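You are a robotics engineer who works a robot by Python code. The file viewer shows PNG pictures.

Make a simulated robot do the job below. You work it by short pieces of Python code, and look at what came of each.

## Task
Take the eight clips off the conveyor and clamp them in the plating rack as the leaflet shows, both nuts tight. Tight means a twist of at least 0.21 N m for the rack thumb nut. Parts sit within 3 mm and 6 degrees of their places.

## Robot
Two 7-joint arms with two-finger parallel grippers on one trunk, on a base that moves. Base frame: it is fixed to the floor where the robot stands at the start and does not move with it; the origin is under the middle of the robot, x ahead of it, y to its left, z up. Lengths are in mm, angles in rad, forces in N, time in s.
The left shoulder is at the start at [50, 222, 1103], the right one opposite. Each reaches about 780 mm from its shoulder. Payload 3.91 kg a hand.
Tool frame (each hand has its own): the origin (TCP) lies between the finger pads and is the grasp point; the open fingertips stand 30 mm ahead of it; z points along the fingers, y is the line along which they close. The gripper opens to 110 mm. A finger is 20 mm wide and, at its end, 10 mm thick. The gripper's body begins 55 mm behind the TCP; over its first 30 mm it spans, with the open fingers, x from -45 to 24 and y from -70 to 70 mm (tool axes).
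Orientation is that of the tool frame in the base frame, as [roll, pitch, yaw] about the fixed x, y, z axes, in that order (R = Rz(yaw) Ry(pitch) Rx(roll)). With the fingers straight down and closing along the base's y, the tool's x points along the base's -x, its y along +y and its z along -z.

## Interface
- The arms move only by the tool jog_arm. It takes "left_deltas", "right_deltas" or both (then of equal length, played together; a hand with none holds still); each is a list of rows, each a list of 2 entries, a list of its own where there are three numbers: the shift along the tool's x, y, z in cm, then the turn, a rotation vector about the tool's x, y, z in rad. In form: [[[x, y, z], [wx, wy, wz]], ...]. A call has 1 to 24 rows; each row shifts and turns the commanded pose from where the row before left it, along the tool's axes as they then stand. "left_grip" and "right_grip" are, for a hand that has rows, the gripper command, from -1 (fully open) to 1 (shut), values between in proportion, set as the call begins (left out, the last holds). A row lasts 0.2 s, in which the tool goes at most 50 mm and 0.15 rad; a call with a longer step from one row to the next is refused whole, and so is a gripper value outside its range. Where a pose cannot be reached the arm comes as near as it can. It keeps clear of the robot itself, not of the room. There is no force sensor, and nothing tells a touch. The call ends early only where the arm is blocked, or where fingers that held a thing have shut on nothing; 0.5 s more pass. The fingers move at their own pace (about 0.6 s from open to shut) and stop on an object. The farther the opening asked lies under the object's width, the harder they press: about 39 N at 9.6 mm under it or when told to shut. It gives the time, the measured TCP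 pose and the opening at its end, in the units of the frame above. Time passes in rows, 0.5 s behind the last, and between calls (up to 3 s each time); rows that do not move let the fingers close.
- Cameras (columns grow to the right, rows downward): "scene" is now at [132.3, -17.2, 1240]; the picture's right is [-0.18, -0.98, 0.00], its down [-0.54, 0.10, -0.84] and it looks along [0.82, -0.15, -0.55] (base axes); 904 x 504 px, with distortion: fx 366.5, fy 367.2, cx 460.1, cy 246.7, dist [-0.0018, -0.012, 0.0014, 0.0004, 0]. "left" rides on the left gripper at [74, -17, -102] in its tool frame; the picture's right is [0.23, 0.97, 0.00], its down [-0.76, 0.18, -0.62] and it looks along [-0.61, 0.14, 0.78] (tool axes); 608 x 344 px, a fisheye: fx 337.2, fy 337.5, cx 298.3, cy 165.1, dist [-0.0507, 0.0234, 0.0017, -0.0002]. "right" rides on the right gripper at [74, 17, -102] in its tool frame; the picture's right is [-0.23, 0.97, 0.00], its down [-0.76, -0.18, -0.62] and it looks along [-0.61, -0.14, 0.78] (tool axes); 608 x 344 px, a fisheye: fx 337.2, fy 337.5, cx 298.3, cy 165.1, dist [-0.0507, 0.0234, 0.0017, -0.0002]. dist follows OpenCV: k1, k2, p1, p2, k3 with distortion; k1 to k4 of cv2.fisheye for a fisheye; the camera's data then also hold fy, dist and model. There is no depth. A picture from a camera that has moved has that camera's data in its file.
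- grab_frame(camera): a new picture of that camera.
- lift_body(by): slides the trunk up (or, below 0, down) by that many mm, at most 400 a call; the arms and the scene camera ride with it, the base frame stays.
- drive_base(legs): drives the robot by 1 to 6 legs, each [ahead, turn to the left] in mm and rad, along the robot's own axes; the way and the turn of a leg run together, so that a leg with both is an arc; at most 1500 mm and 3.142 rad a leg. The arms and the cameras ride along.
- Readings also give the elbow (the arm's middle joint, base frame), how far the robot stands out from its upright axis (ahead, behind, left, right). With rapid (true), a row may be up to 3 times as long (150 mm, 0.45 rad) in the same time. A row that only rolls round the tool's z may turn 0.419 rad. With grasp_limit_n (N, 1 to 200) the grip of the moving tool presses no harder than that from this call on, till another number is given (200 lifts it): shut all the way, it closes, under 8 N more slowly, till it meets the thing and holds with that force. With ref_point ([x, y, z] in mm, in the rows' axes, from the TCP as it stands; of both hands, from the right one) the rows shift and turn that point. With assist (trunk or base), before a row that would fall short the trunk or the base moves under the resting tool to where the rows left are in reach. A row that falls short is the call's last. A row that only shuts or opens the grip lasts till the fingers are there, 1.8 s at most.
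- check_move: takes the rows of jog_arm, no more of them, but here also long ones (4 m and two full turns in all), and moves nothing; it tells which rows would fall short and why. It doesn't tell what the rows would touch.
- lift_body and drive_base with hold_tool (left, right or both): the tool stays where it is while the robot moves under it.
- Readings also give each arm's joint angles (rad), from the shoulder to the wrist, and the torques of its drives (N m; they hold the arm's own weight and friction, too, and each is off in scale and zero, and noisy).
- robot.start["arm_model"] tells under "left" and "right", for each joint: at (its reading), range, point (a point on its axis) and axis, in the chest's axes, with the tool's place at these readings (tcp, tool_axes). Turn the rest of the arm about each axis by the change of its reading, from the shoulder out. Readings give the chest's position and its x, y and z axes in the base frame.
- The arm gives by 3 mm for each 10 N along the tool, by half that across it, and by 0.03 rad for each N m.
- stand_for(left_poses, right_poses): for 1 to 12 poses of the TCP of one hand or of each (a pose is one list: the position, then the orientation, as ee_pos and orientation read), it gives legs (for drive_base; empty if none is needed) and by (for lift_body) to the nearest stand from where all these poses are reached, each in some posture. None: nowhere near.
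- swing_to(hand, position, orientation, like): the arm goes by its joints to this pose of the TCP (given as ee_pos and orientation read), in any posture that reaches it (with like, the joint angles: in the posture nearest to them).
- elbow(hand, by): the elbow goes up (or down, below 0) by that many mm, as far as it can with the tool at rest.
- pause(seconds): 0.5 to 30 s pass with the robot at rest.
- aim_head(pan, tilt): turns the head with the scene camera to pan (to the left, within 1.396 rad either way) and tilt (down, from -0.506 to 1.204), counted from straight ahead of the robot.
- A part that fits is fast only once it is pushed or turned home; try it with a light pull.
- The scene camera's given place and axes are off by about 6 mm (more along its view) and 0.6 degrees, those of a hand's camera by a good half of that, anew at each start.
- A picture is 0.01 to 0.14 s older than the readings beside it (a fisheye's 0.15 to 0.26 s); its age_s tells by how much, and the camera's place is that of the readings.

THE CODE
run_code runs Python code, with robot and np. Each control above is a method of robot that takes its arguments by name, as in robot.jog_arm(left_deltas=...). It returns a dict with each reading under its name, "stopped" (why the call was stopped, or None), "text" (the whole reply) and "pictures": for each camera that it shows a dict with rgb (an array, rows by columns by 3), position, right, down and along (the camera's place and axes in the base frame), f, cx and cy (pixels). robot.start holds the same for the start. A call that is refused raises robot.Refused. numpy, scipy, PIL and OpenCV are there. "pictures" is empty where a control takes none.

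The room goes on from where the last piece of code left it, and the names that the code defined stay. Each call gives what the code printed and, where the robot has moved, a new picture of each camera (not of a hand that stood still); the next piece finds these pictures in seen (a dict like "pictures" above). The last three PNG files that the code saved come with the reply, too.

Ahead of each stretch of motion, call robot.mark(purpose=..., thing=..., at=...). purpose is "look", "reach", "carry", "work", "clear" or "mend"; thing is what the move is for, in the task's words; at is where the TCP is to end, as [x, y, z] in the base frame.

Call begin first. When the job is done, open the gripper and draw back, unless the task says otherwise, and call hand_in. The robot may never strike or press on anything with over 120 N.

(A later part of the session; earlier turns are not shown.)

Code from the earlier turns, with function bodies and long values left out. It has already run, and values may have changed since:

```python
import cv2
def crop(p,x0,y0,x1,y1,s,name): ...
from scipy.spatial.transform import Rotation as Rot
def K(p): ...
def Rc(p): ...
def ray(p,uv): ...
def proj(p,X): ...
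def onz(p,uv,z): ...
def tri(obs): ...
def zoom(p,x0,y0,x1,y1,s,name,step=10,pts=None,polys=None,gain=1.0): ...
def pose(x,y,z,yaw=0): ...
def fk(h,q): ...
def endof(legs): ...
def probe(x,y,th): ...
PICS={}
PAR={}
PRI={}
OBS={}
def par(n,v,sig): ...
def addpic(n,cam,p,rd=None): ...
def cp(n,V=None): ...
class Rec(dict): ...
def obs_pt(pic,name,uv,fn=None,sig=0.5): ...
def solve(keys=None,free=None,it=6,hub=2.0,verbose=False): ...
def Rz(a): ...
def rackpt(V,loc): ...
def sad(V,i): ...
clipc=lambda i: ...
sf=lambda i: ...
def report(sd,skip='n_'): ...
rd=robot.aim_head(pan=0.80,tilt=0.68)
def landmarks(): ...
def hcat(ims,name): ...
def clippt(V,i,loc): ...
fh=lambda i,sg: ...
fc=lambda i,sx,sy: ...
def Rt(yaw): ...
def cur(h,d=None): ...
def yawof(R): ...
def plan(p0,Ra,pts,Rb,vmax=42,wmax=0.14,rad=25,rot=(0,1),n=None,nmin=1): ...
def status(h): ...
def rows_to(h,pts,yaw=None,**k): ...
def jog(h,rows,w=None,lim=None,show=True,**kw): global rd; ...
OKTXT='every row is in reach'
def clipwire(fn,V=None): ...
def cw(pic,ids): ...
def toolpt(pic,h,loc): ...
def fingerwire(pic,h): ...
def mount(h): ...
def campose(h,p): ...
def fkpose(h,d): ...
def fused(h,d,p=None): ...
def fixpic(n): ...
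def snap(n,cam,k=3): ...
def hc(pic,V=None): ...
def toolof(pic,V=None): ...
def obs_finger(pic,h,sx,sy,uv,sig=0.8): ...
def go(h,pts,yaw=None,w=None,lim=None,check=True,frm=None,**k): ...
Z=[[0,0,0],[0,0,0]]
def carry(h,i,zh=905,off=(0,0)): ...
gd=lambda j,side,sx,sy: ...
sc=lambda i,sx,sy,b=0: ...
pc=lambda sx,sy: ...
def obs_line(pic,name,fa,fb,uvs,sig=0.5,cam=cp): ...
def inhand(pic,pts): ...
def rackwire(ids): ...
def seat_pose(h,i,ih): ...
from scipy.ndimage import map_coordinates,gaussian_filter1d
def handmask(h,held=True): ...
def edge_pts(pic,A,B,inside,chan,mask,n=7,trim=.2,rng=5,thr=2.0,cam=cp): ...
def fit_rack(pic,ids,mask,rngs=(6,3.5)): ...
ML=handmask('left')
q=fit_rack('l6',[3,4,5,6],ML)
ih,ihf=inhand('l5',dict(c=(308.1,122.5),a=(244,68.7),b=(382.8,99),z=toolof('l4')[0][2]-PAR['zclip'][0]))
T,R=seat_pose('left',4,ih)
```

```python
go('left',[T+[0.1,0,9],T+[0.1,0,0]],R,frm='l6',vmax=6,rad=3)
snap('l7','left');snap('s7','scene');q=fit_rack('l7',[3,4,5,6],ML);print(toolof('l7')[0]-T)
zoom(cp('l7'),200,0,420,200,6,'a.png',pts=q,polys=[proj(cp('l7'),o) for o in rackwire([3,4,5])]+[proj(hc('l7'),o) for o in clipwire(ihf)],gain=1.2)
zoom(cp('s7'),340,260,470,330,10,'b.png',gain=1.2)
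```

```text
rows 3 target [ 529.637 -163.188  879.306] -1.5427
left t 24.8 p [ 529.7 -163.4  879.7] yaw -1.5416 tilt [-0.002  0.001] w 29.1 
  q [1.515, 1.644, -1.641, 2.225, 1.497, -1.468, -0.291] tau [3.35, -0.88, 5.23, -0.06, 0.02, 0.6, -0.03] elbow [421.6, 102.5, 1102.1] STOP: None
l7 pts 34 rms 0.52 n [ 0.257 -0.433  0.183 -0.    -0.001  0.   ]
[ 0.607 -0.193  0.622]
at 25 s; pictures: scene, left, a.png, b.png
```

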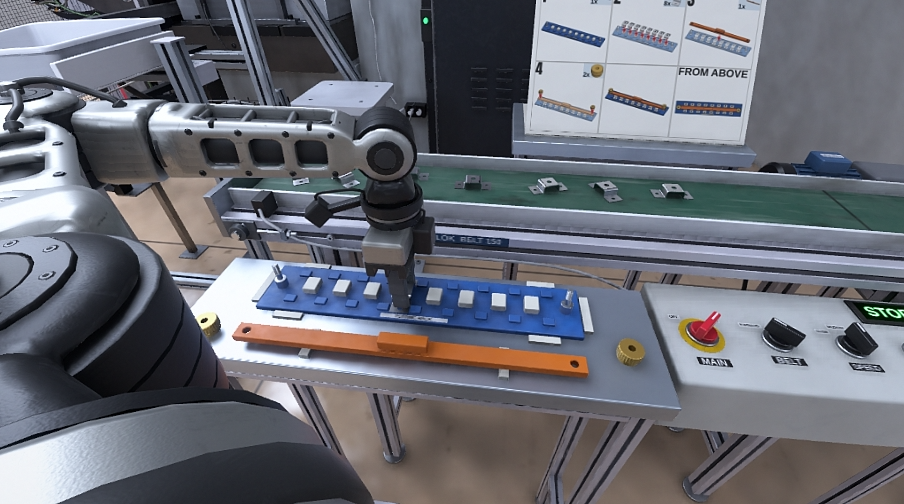

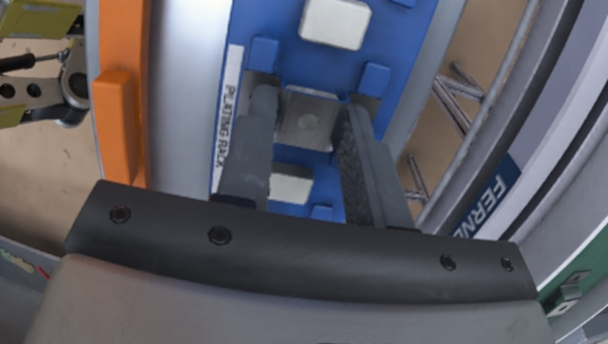

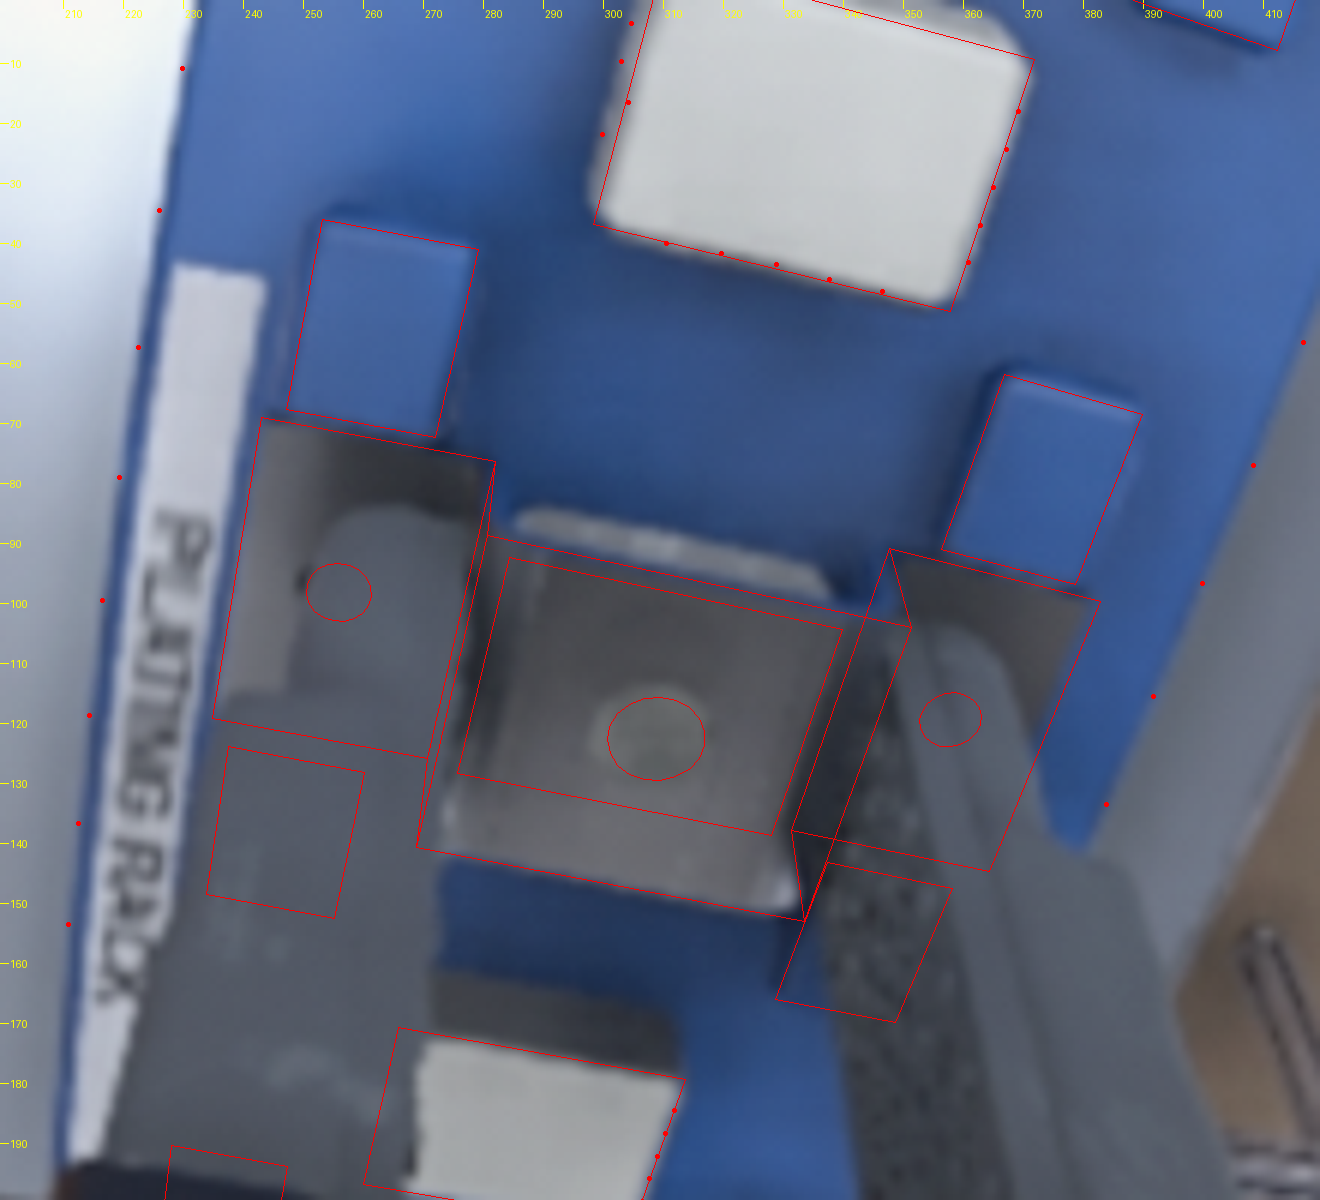

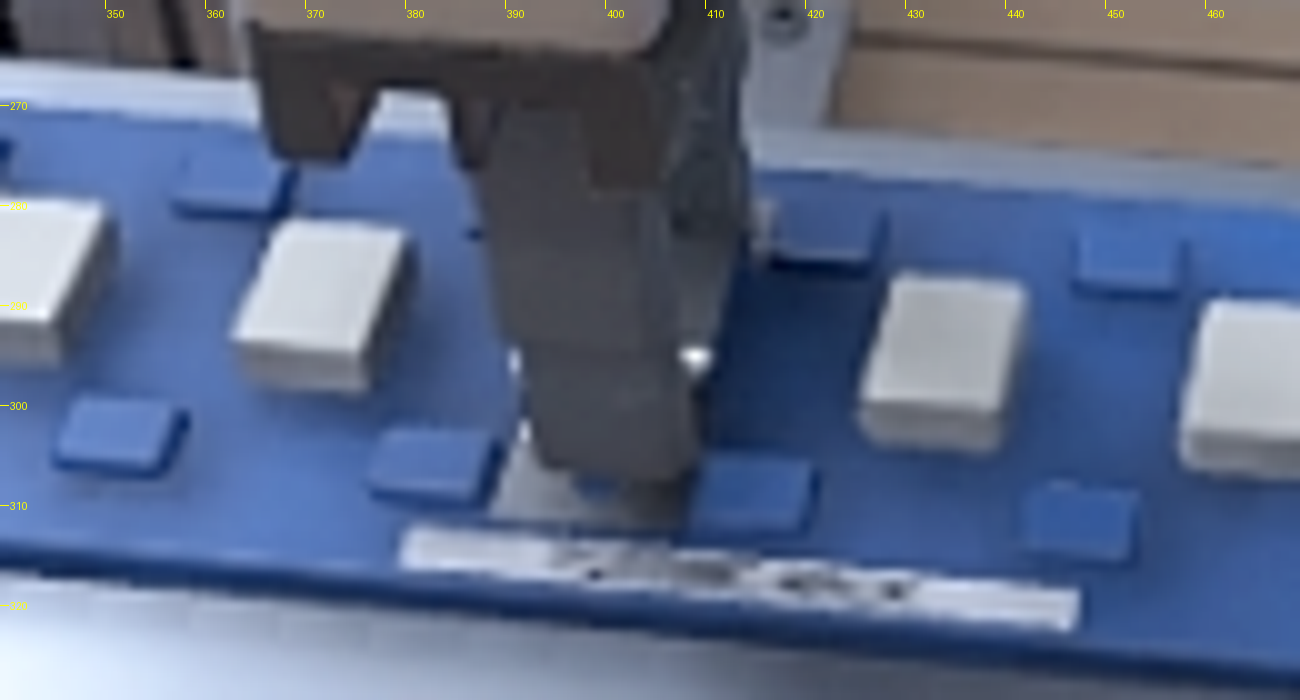

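```python
def go(h,pts,yaw=None,w=None,lim=None,check=True,frm=None,pre=0,**k):
    p,R=toolof(frm) if isinstance(frm,str) else (frm if frm is not None else fused(h,rd))
    Rb=R if yaw is None else (Rt(yaw) if np.ndim(yaw)==0 else yaw)
    rows=[Z]*pre+plan(p,R,pts,Rb,**k)
    if check:
        c=robot.check_move(**{h+'_deltas':rows})
        if c['text']!=OKTXT: raise RuntimeError(c['text'])
    print('rows',len(rows),'target',np.array(pts[-1],float),'%.4f'%yawof(Rb))
    return jog(h,rows,w,lim)
def release_and_reach(h,i):
    p,R=fused(h,rd);c=PAR[f'clip{i}']
    robot.mark(purpose="clear",thing="clip",at=p.tolist())
    jog(h,[Z],w=46,show=False)
    robot.mark(purpose="reach",thing="clip",at=[c[0],c[1],934])
    go(h,[[p[0],p[1],965],[c[0]-5,c[1],1000],[c[0],c[1],962]],c[2],rad=45,rot=(0.1,0.97),wmax=0.148)
release_and_reach('left',4)
snap('l8','left');snap('s8','scene')
zoom(cp('l8'),210,40,410,180,6,'a.png',polys=cw('l8',[4]),gain=1.2)
def seatwire(i): return clipwire(lambda X:rackpt(PAR,X@Rz(np.pi/2).T+[0,(4.5-i)*PAR['rack'][4],-PAR['rk'][2]+13.9]))
hcat([zoom(cp('s8'),365,270,440,325,11,None,gain=1.2),zoom(cp('s8'),365,270,440,325,11,None,gain=1.2,polys=[proj(cp('s8'),o) for o in seatwire(4)])],'b.png')
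```

```text
rows 15 target [ 773.207 -114.953  962.   ] 0.1248
left t 28.9 p [ 774.5 -114.   959.8] yaw 0.1216 tilt [-0.005 -0.001] w 45.8 
  q [1.627, 1.166, -1.471, 0.948, 1.506, -1.709, 0.565] tau [9.57, -0.44, 4.85, 0.4, 0.0, 0.09, -0.09] elbow [514.3, -8.8, 1113.3] STOP: None
at 29 s; pictures: scene, left, a.png, b.png
```

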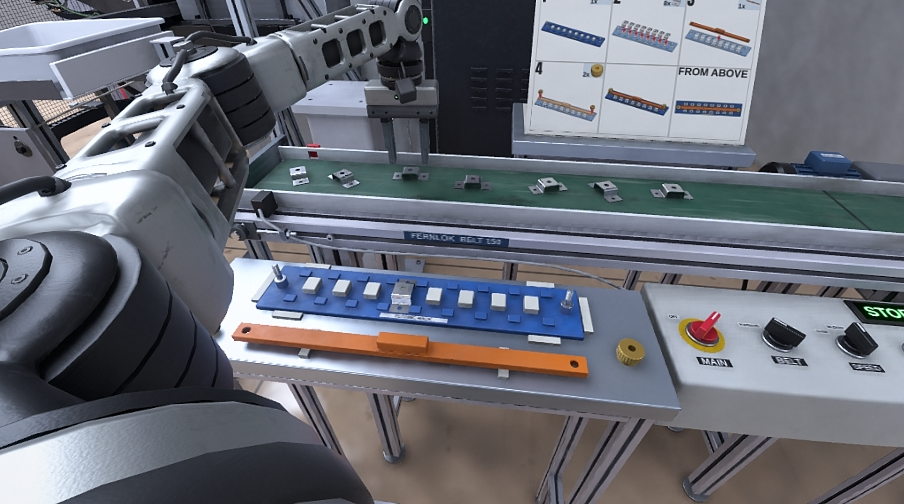

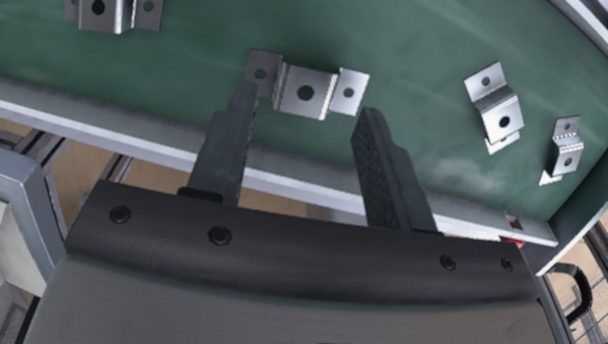

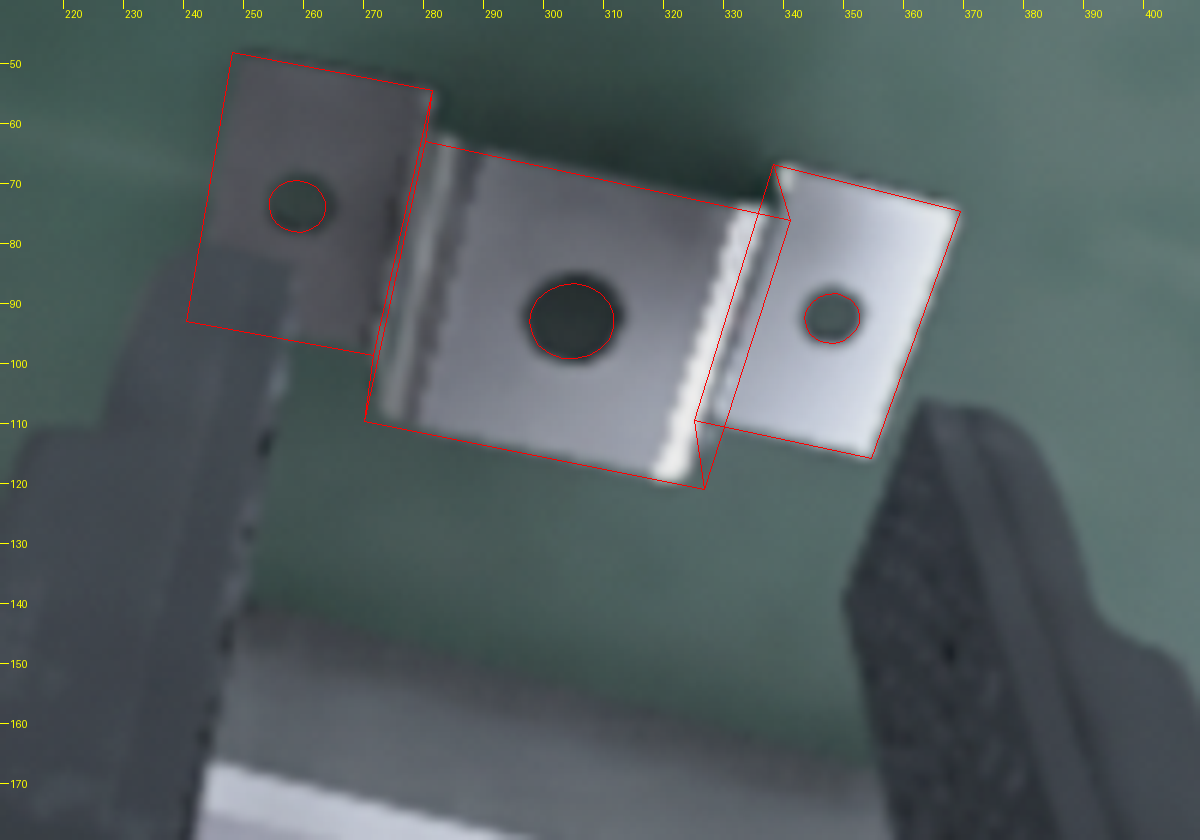

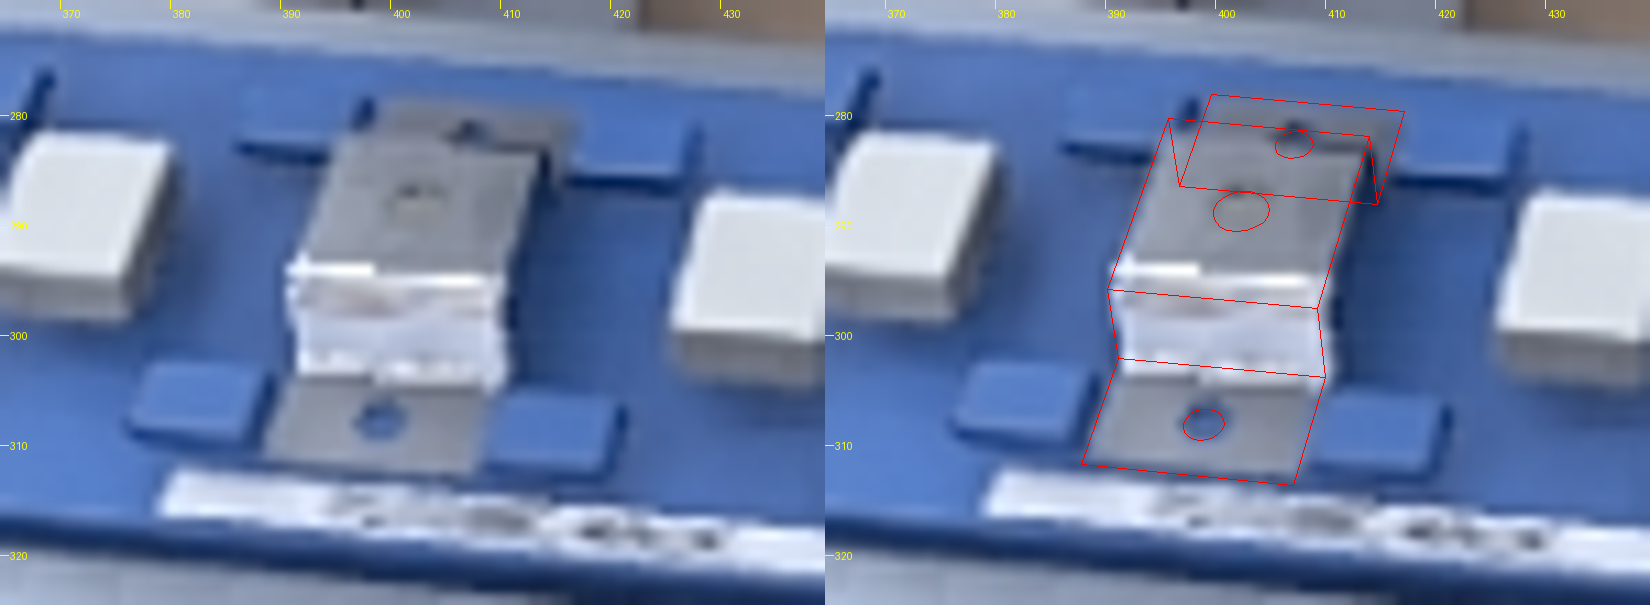

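```python
obs_pt('l8','c4',(305.1,92.5),clipc(4),.35);obs_pt('l8','fh41',(348.3,92.3),fh(4,1),.35);obs_pt('l8','fh4-1',(259.6,73.8),fh(4,-1),.35)
solve([k for k in OBS if k[0]=='l8'],free={'n_l8'},it=2)
def pick(h,i,frm,name):
    c=PAR[f'clip{i}'];zg=PAR['zclip'][0]+20.3
    robot.mark(purpose="reach",thing="clip",at=[c[0],c[1],zg])
    go(h,[[c[0],c[1],zg]],c[2],frm=frm,vmax=15)
    z1=fused(h,rd)[0][2]
    jog(h,[Z],w=0,lim=20);snap(name,h)
    assert 27.5<rd[h+'_width']<31
    return (z1+2*toolof(name)[0][2])/3-PAR['zclip'][0]
def hole_uv(pic,g):
    a=PICS[pic][1]['rgb'].astype(float)[...,0];g=np.array(g,float)
    for it in range(3):
        q=[]
        for t in np.linspace(0,2*np.pi,36,endpoint=False):
            d=np.array([np.cos(t),np.sin(t)]);ss=np.arange(4,14,.25);pr=map_coordinates(a,(g+ss[:,None]*d).T[::-1],order=1)
            q.append(g+d*ss[gaussian_filter1d(pr,3,order=1,mode='nearest').argmax()])
        e=cv2.fitEllipse(np.array(q,np.float32));g=np.array(e[0])
    print('hole',g,np.round(e[1],1));return g
def show_over(pic,i,ihf,q=None,name='a.png',s_=6):
    ids=[j for j in (i-1,i,i+1) if 1<=j<=8]
    return zoom(cp(pic),195,0,415,200,s_,name,pts=q,polys=[proj(cp(pic),o) for o in rackwire(ids)]+[proj(hc(pic),o) for o in clipwire(ihf)],gain=1.2)
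zi=pick('left',4,'l8','l9')
ih,ihf=inhand('l9',dict(c=hole_uv('l9',(308,124)),z=zi))
carry('left',3,zh=899,off=ih[:2])
snap('l10','left');q=fit_rack('l10',[2,3],ML);T,R=seat_pose('left',3,ih);print(T,toolof('l10')[0]-T)
show_over('l10',3,ihf,q);zoom(cp('l9'),220,55,400,165,6,'b.png',polys=[proj(hc('l9'),o) for o in clipwire(ihf)])
```

```text
rows 2 target [ 773.207 -114.953  933.802] 0.1248
left t 29.7 p [ 771.6 -114.8  935.6] yaw 0.1296 tilt [ 0.004 -0.003] w 45.8 
  q [1.566, 1.189, -1.471, 0.993, 1.518, -1.644, 0.595] tau [9.25, -0.46, 5.22, -0.35, 0.01, 0.1, -0.08] elbow [506.3, -2.5, 1103.3] STOP: None
left t 31.0 p [ 771.7 -114.7  935.4] yaw 0.1296 tilt [ 0.004 -0.003] w 29.2 
  q [1.564, 1.189, -1.471, 0.995, 1.518, -1.644, 0.595] tau [9.71, -0.19, 5.1, -0.49, -0.02, -0.02, -0.04] elbow [505.4, -4.6, 1104.3] STOP: None
hole [307.172 122.347] [16.6 19.3]
inhand [-0.605  0.448 22.212  0.     0.     0.   ] [ 0. -0.  0.  0.  0.  0.]
rows 15 target [ 528.51  -117.503  899.   ] -1.5437
left t 34.5 p [ 529.8 -117.4  898.9] yaw -1.5516 tilt [-0.004  0.003] w 29.2 
  q [1.548, 1.81, -1.604, 2.238, 1.541, -1.529, -0.457] tau [2.41, 0.78, 5.52, -0.16, -0.1, 0.07, 0.04] elbow [382.1, 129.6, 1105.4] STOP: None
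l10 pts 31 rms 0.66 n [-0.69  -1.263 -0.244 -0.002  0.     0.001]
[ 528.51  -117.503  882.187] [ 0.411  1.415 16.559]
at 34 s; pictures: scene, left, a.png, b.png
```

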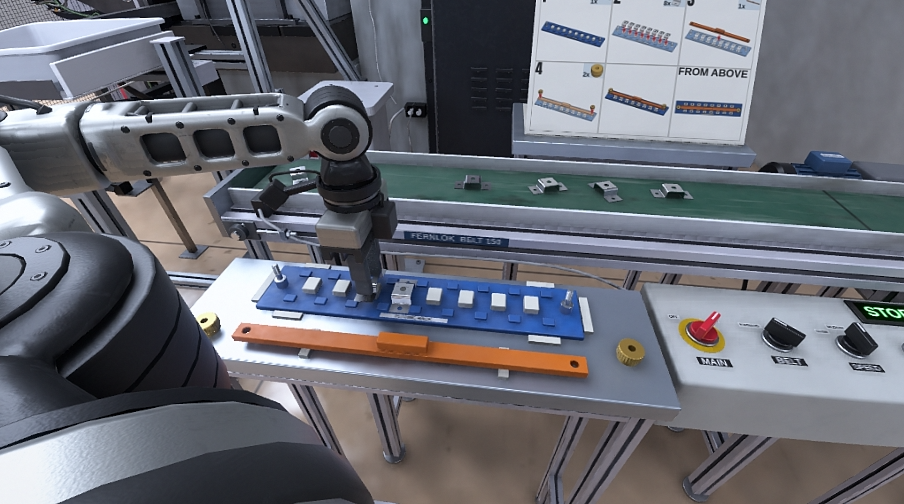

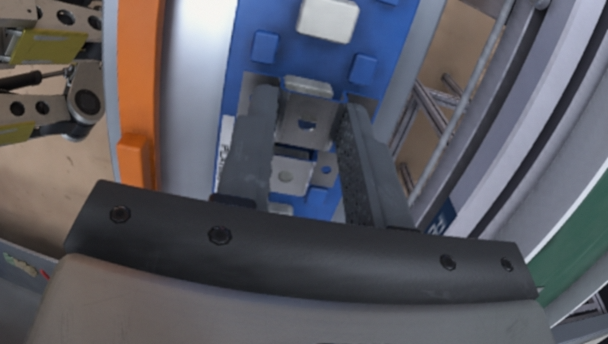

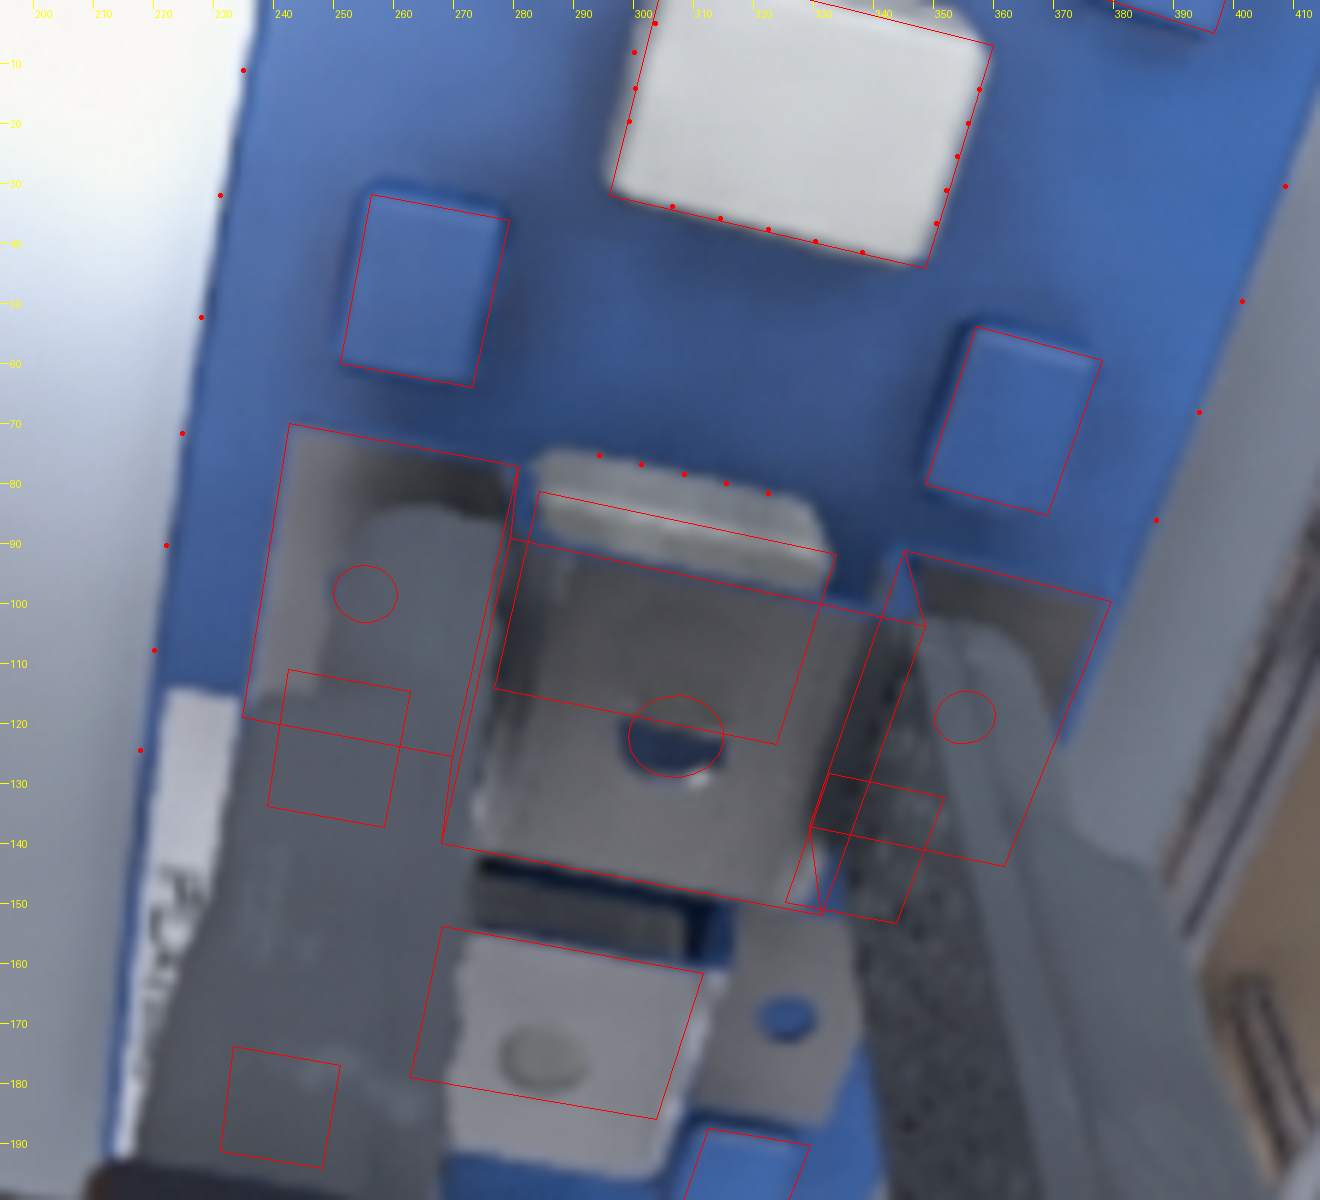

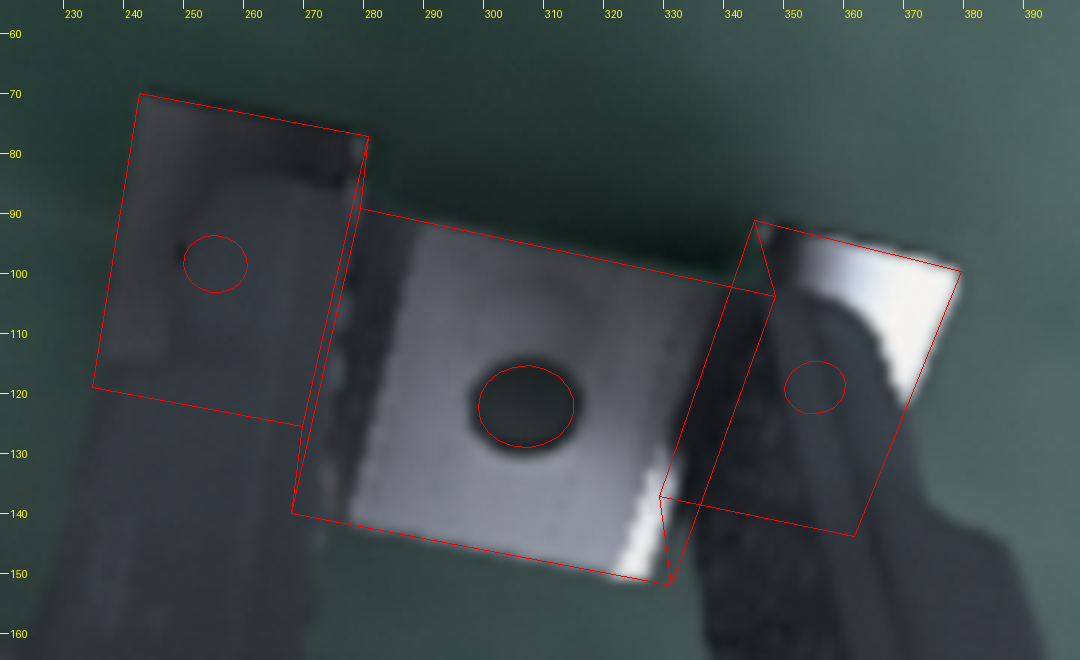

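```python
def half(Ra,Rb,f=0.5): return Ra@Rot.from_rotvec(f*Rot.from_matrix(Ra.T@Rb).as_rotvec()).as_matrix()
def seat(h,i,ih,ihf,frm,ids,mask):
    T,R=seat_pose(h,i,ih);p,Ra=toolof(frm)
    robot.mark(purpose="carry",thing="clip",at=T.tolist())
    e=p-T
    if np.abs(e[:2]).max()>0.7:
        go(h,[T+[.2*e[0],.2*e[1],12.5]],half(Ra,R),frm=frm,vmax=8)
        frm=snap(frm+'b',h);fit_rack(frm,ids,mask);p,Ra=toolof(frm);e=p-T;print('err',e)
        assert np.abs(e[:2]).max()<2
    go(h,[T+[.2*e[0],.2*e[1],9],T+[.2*e[0],.2*e[1],0]],half(Ra,R),frm=frm,vmax=7,rad=3)
    frm=snap(frm+'c',h);q=fit_rack(frm,ids,mask);print('seated err',toolof(frm)[0]-T)
    show_over(frm,i,ihf,q);return toolof(frm)[0]-T
seat('left',3,ih,ihf,'l10',[2,3],ML)
```

```text
rows 1 target [ 528.592 -117.22   894.687] -1.5470
left t 35.2 p [ 529.9 -118.6  893.9] yaw -1.5446 tilt [-0.002  0.003] w 29.2 
  q [1.539, 1.806, -1.614, 2.238, 1.531, -1.513, -0.449] tau [2.69, 0.06, 5.79, -0.37, -0.02, -0.03, 0.0] elbow [378.3, 126.2, 1103.0] STOP: None
l10b pts 31 rms 0.54 n [-0.591 -0.813 -0.02  -0.001  0.     0.   ]
err [ 0.646  0.26  12.137]
rows 2 target [ 528.639 -117.451  882.187] -1.5445
left t 36.0 p [ 529.1 -118.7  883.4] yaw -1.5346 tilt [ 0.001 -0.004] w 29.2 
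  q [1.517, 1.81, -1.641, 2.238, 1.508, -1.463, -0.442] tau [2.1, 0.0, 4.89, -0.02, 0.06, -0.08, 0.03] elbow [380.0, 127.9, 1103.3] STOP: None
l10bc pts 29 rms 0.32 n [-0.224 -1.087  0.385 -0.001  0.     0.   ]
seated err [ 0.283 -0.258  0.35 ]
at 36 s; pictures: scene, left, a.png
```

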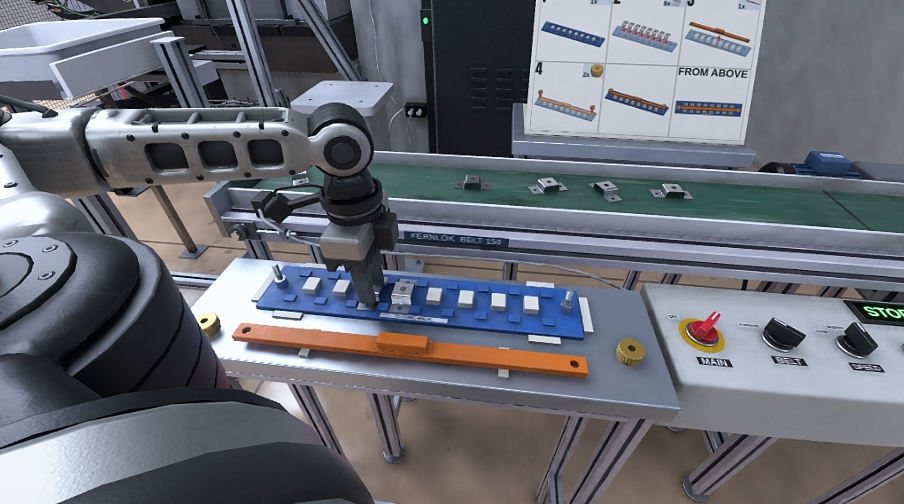

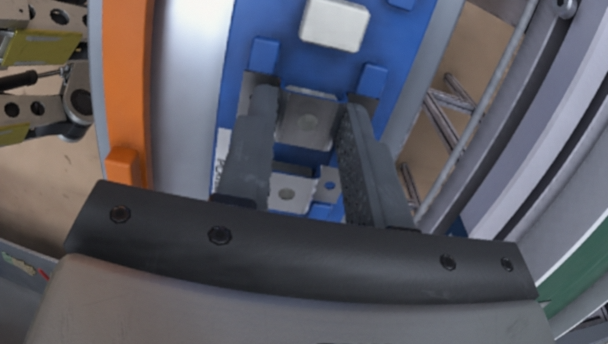

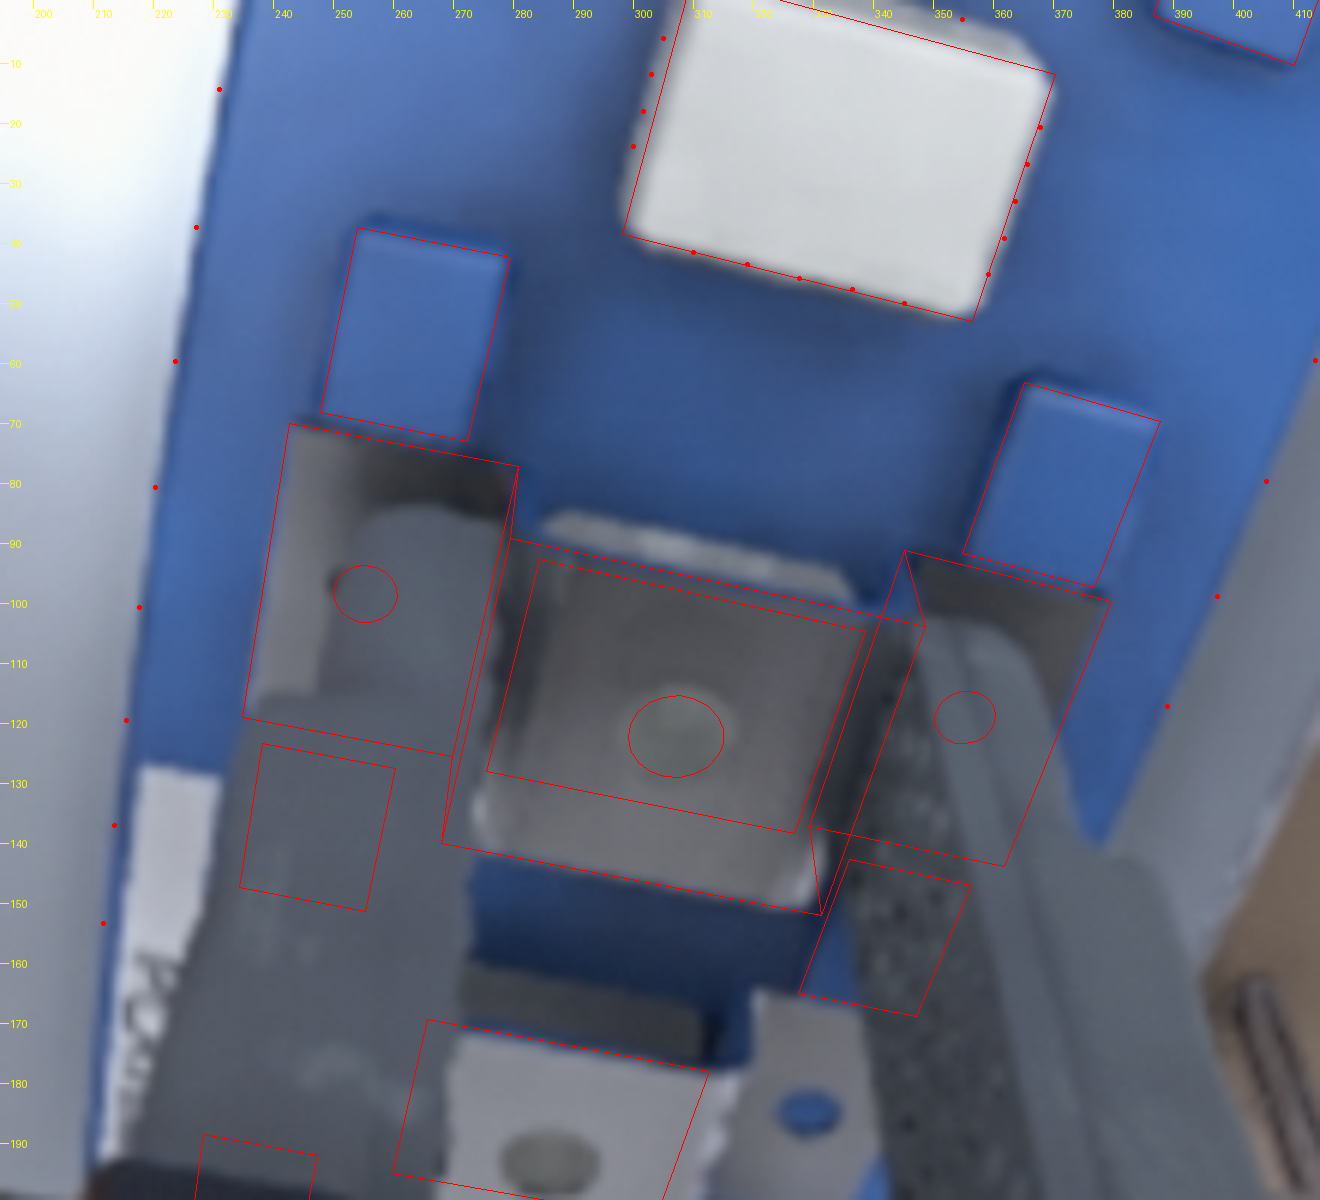

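```python
sd=solve(it=2);print(PAR['rack'],PAR['zclip'],PAR['m_left'])
print('end plate',tri([(cp('h1'),(426,273.5)),(cp('s2'),(281,137.5))]),tri([(cp('h1'),(399,337.5)),(cp('s2'),(206,196))]))
release_and_reach('left',2)
snap('l11','left');snap('s11','scene')
zoom(cp('l11'),210,40,410,180,5,'a.png',polys=cw('l11',[2]),gain=1.2)
zoom(cp('s11'),295,260,450,325,9,'b.png',gain=1.2,pts=proj(cp('s11'),landmarks()[:8]))
```

```text
[ 530.644 -184.257  856.313    0.027   43.98 ] [913.652] [-4.203  0.131 -1.773  0.006 -0.002 -0.002]
end plate (array([850.803, 174.034, 926.875]), [array([-0.1,  1.2]), array([-0. , -1.3])]) (array([612.998, 164.648, 930.027]), [array([ 0. , -0.1]), array([-0. ,  0.1])])
rows 11 target [742.828   1.971 962.   ] -0.6000
left t 39.4 p [742.4   2.5 963.7] yaw -0.6026 tilt [0.002 0.003] w 45.8 
  q [1.557, 1.45, -1.365, 1.079, 1.475, -1.738, -0.321] tau [6.87, 0.54, 5.28, 0.34, -0.06, 0.01, -0.02] elbow [462.5, 61.4, 1106.8] STOP: None
at 39 s; pictures: scene, left, a.png, b.png
```

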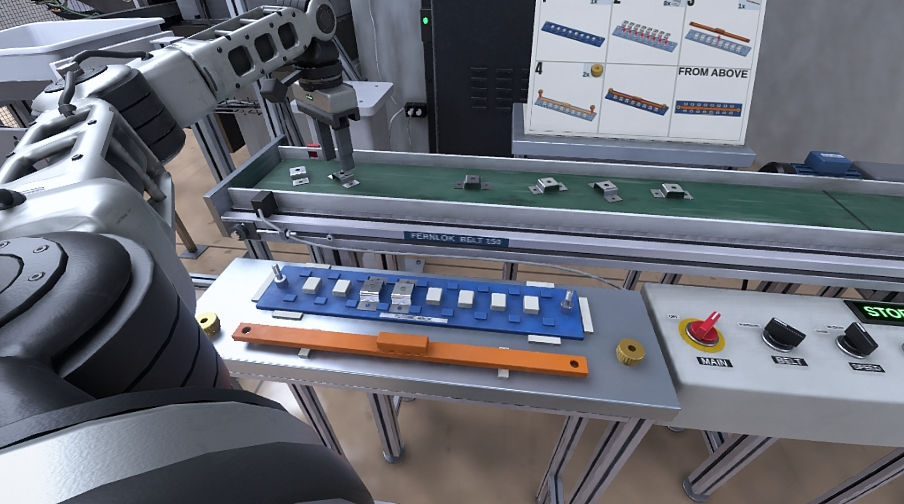

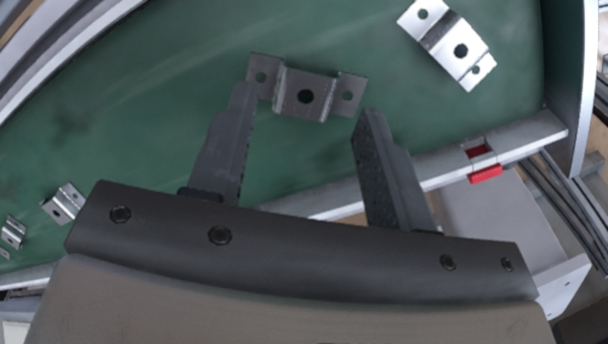

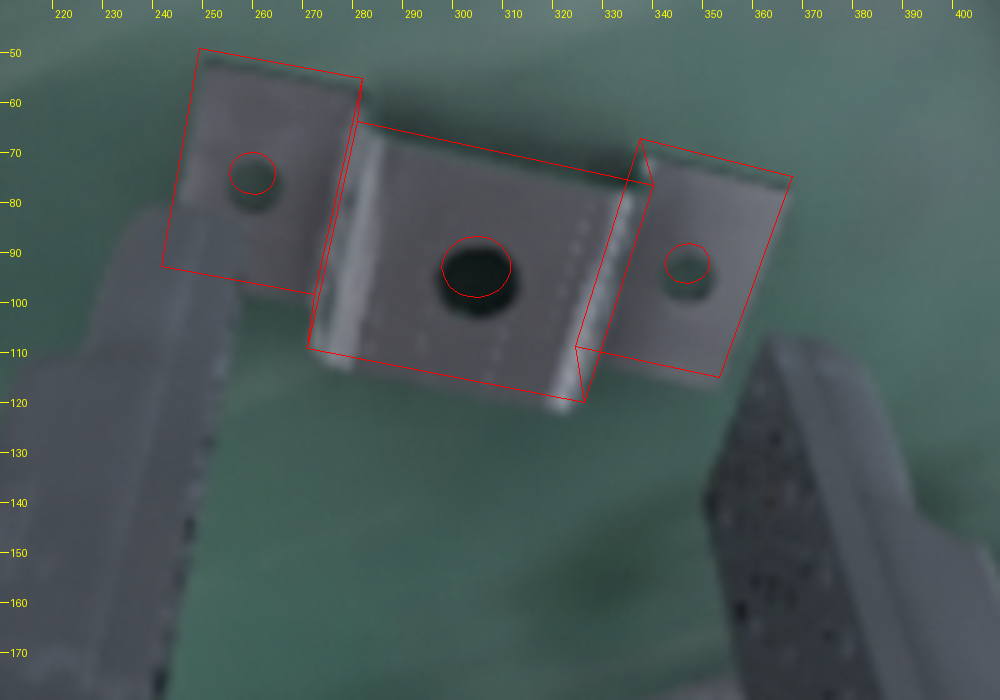

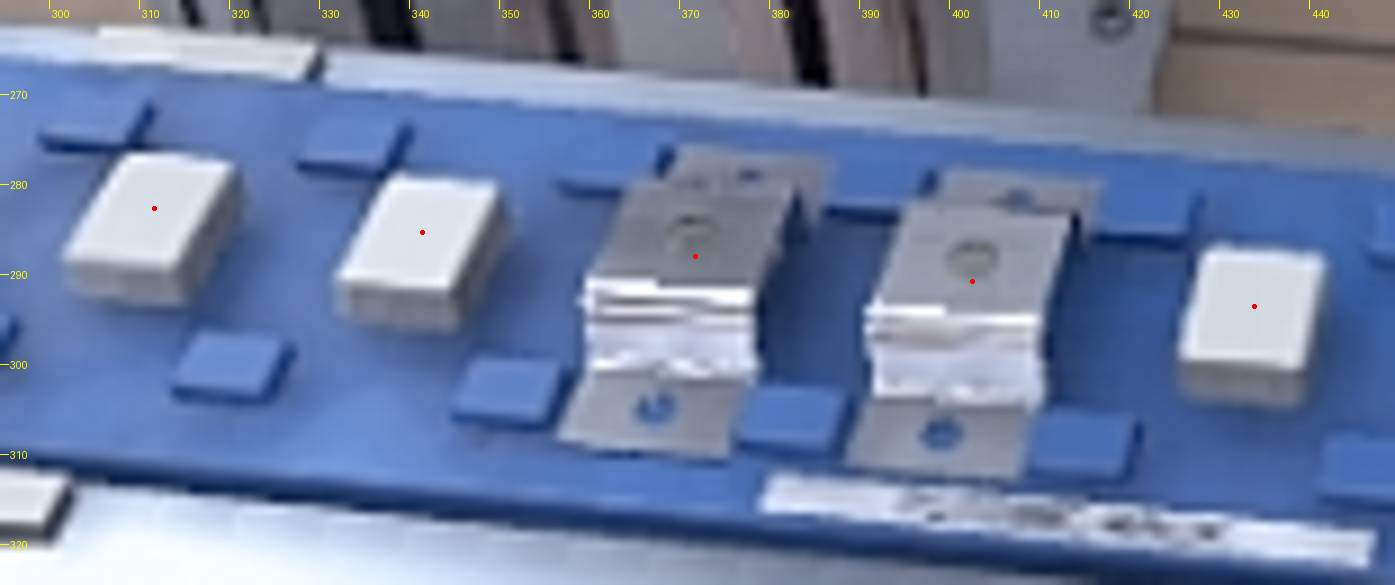

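```python
def refine_clip(pic,i,c,fp=None,fm=None):
    PRI['n_'+pic]=(np.zeros(6),np.array([.45,.45,.45,.0012,.0012,.0012]))
    obs_pt(pic,f'c{i}',c,clipc(i),.35)
    if fp is not None: obs_pt(pic,f'fh{i}1',fp,fh(i,1),.35)
    if fm is not None: obs_pt(pic,f'fh{i}-1',fm,fh(i,-1),.35)
    solve(it=2);print(PAR[f'clip{i}'],PAR['zclip'],PAR['m_'+PICS[pic][0]],PAR['n_'+pic])
for n in PICS:
    if PICS[n][0]!='scene' and PRI['n_'+n][1][0]<.4: PRI['n_'+n]=(np.zeros(6),np.array([.45,.45,.45,.0012,.0012,.0012]))
    if PICS[n][0]=='scene': PRI['n_'+n]=(np.zeros(6),np.array([.5,.5,.5,.0013,.0013,.0013]))
refine_clip('l11',2,(305.2,95.8),(347,95),(260.2,77))
zi=pick('left',2,'l11','l12')
ih,ihf=inhand('l12',dict(c=hole_uv('l12',(308,124)),z=zi))
carry('left',2,zh=877+zi,off=ih[:2])
snap('l13','left');q=fit_rack('l13',[1,2],ML);T,R=seat_pose('left',2,ih);print(T,toolof('l13')[0]-T)
show_over('l13',2,ihf,q,s_=5);zoom(cp('l12'),220,55,400,165,5,'b.png',polys=[proj(hc('l12'),o) for o in clipwire(ihf)])
```

```text
[743.197   1.731  -0.603] [913.843] [-4.371  0.167 -1.924  0.006 -0.002 -0.002] [-0.014 -0.728 -0.199 -0.001 -0.    -0.   ]
rows 2 target [743.197   1.731 934.143] -0.6029
left t 40.1 p [743.6   3.  932.6] yaw -0.6026 tilt [0.002 0.003] w 45.8 
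  q [1.484, 1.456, -1.391, 1.077, 1.515, -1.644, -0.321] tau [6.51, 0.6, 5.19, -0.26, -0.02, -0.02, -0.04] elbow [462.8, 62.7, 1103.5] STOP: None
left t 41.3 p [743.7   2.9 932.8] yaw -0.6056 tilt [ 0.005 -0.   ] w 29.2 
  q [1.484, 1.456, -1.391, 1.077, 1.515, -1.644, -0.321] tau [6.43, 1.13, 5.48, -0.24, -0.01, -0.01, -0.05] elbow [462.8, 62.7, 1103.5] STOP: None
hole [307.806 123.686] [16.3 19.7]
inhand [ 0.533 -0.105 19.33   0.     0.     0.   ] [0. 0. 0. 0. 0. 0.]
rows 10 target [527.811 -74.926 896.33 ] -1.5449
left t 43.8 p [526.6 -78.7 895.3] yaw -1.5406 tilt [-0.003 -0.001] w 29.2 
  q [1.59, 1.946, -1.655, 2.231, 1.529, -1.522, -0.593] tau [0.91, -0.09, 5.48, -0.51, 0.04, -0.02, -0.09] elbow [344.7, 145.8, 1102.3] STOP: None
l13 pts 30 rms 0.51 n [-0.386 -0.859 -0.317 -0.001  0.     0.001]
[527.811 -74.926 879.831] [-1.538 -3.123 15.007]
at 44 s; pictures: scene, left, a.png, b.png
```

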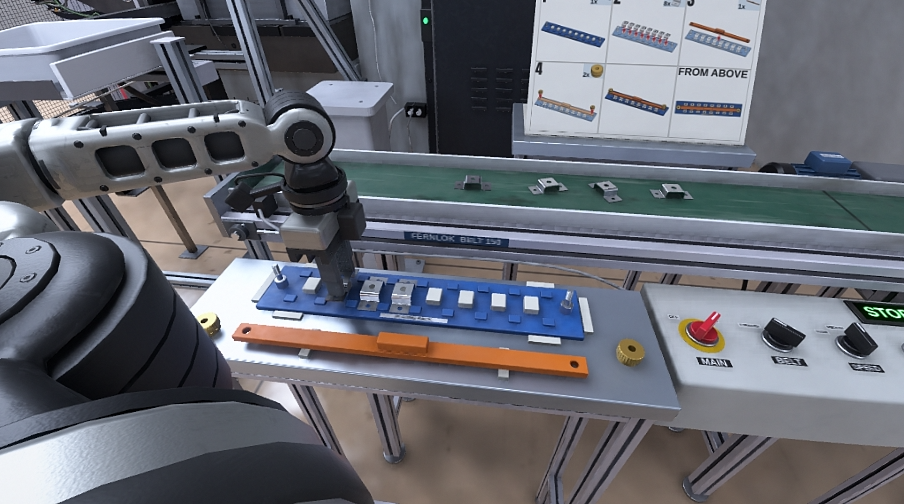

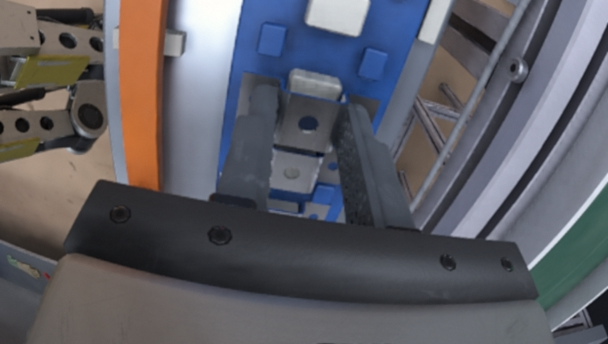

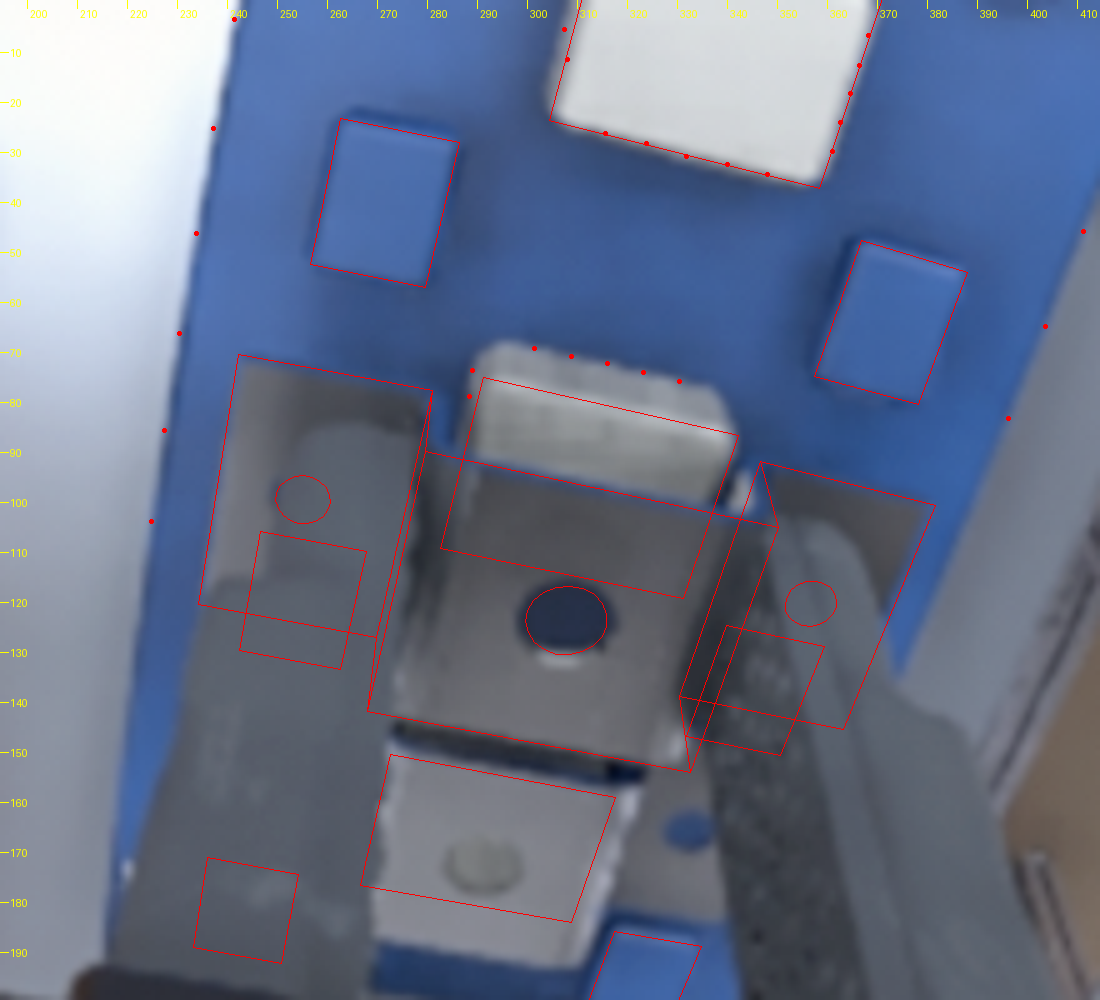

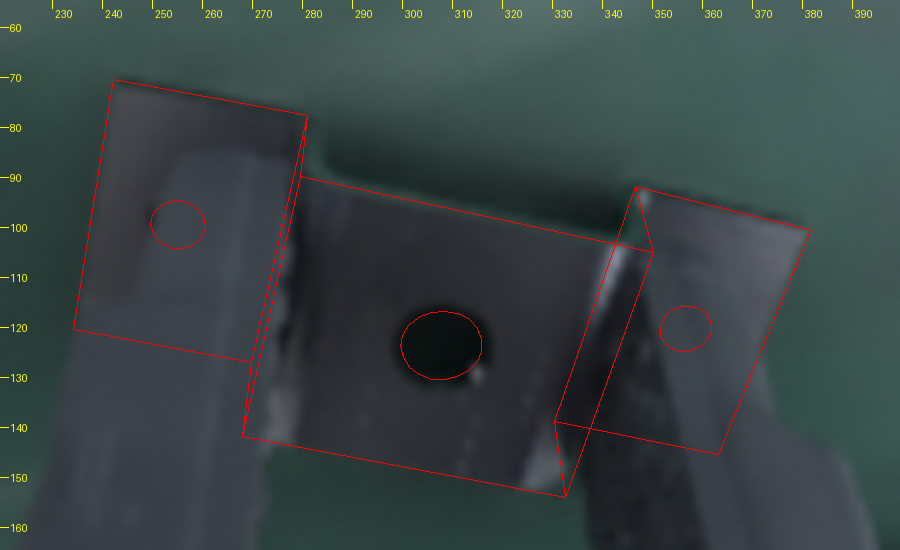

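```python
e=seat('left',2,ih,ihf,'l13',[1,2],ML)
assert abs(e[2])<1.6 and np.abs(e[:2]).max()<1.6
release_and_reach('left',1)
snap('l14','left');snap('s14','scene')
zoom(cp('l14'),210,40,410,180,5,'b.png',polys=cw('l14',[1]),gain=1.2)
zoom(cp('s14'),255,255,450,325,8,'c.png',gain=1.2)
```

```text
rows 1 target [527.504 -75.551 892.331] -1.5433
left t 44.4 p [527.2 -74.7 894.9] yaw -1.5426 tilt [-0.005 -0.003] w 29.2 
  q [1.587, 1.95, -1.656, 2.224, 1.527, -1.518, -0.604] tau [0.79, 0.23, 5.49, 0.12, -0.09, 0.04, 0.02] elbow [341.8, 143.1, 1099.4] STOP: None
l13b pts 30 rms 0.62 n [ 0.364  0.461  0.318  0.    -0.001  0.   ]
err [-0.409 -0.803 14.81 ]
rows 3 target [527.73  -75.087 879.831] -1.5438
left t 45.3 p [527.7 -73.8 881.3] yaw -1.5426 tilt [-0.005 -0.001] w 29.2 
  q [1.564, 1.944, -1.691, 2.213, 1.499, -1.468, -0.606] tau [0.7, -0.73, 4.81, -1.25, -0.24, 0.58, -0.08] elbow [343.7, 144.3, 1102.0] STOP: None
l13bc pts 28 rms 0.30 n [ 0.176  0.285 -0.005  0.    -0.    -0.   ]
seated err [0.686 0.347 0.978]
rows 12 target [743.399  86.61  962.   ] -1.0036
left t 48.8 p [743.7  84.9 961.9] yaw -1.0076 tilt [0.003 0.002] w 46.0 
  q [1.531, 1.471, -1.297, 0.827, 1.407, -1.738, -1.002] tau [4.84, 0.86, 4.36, 1.09, 0.02, 0.07, 0.03] elbow [459.9, 64.7, 1105.8] STOP: None
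at 49 s; pictures: scene, left, a.png, b.png, c.png
```

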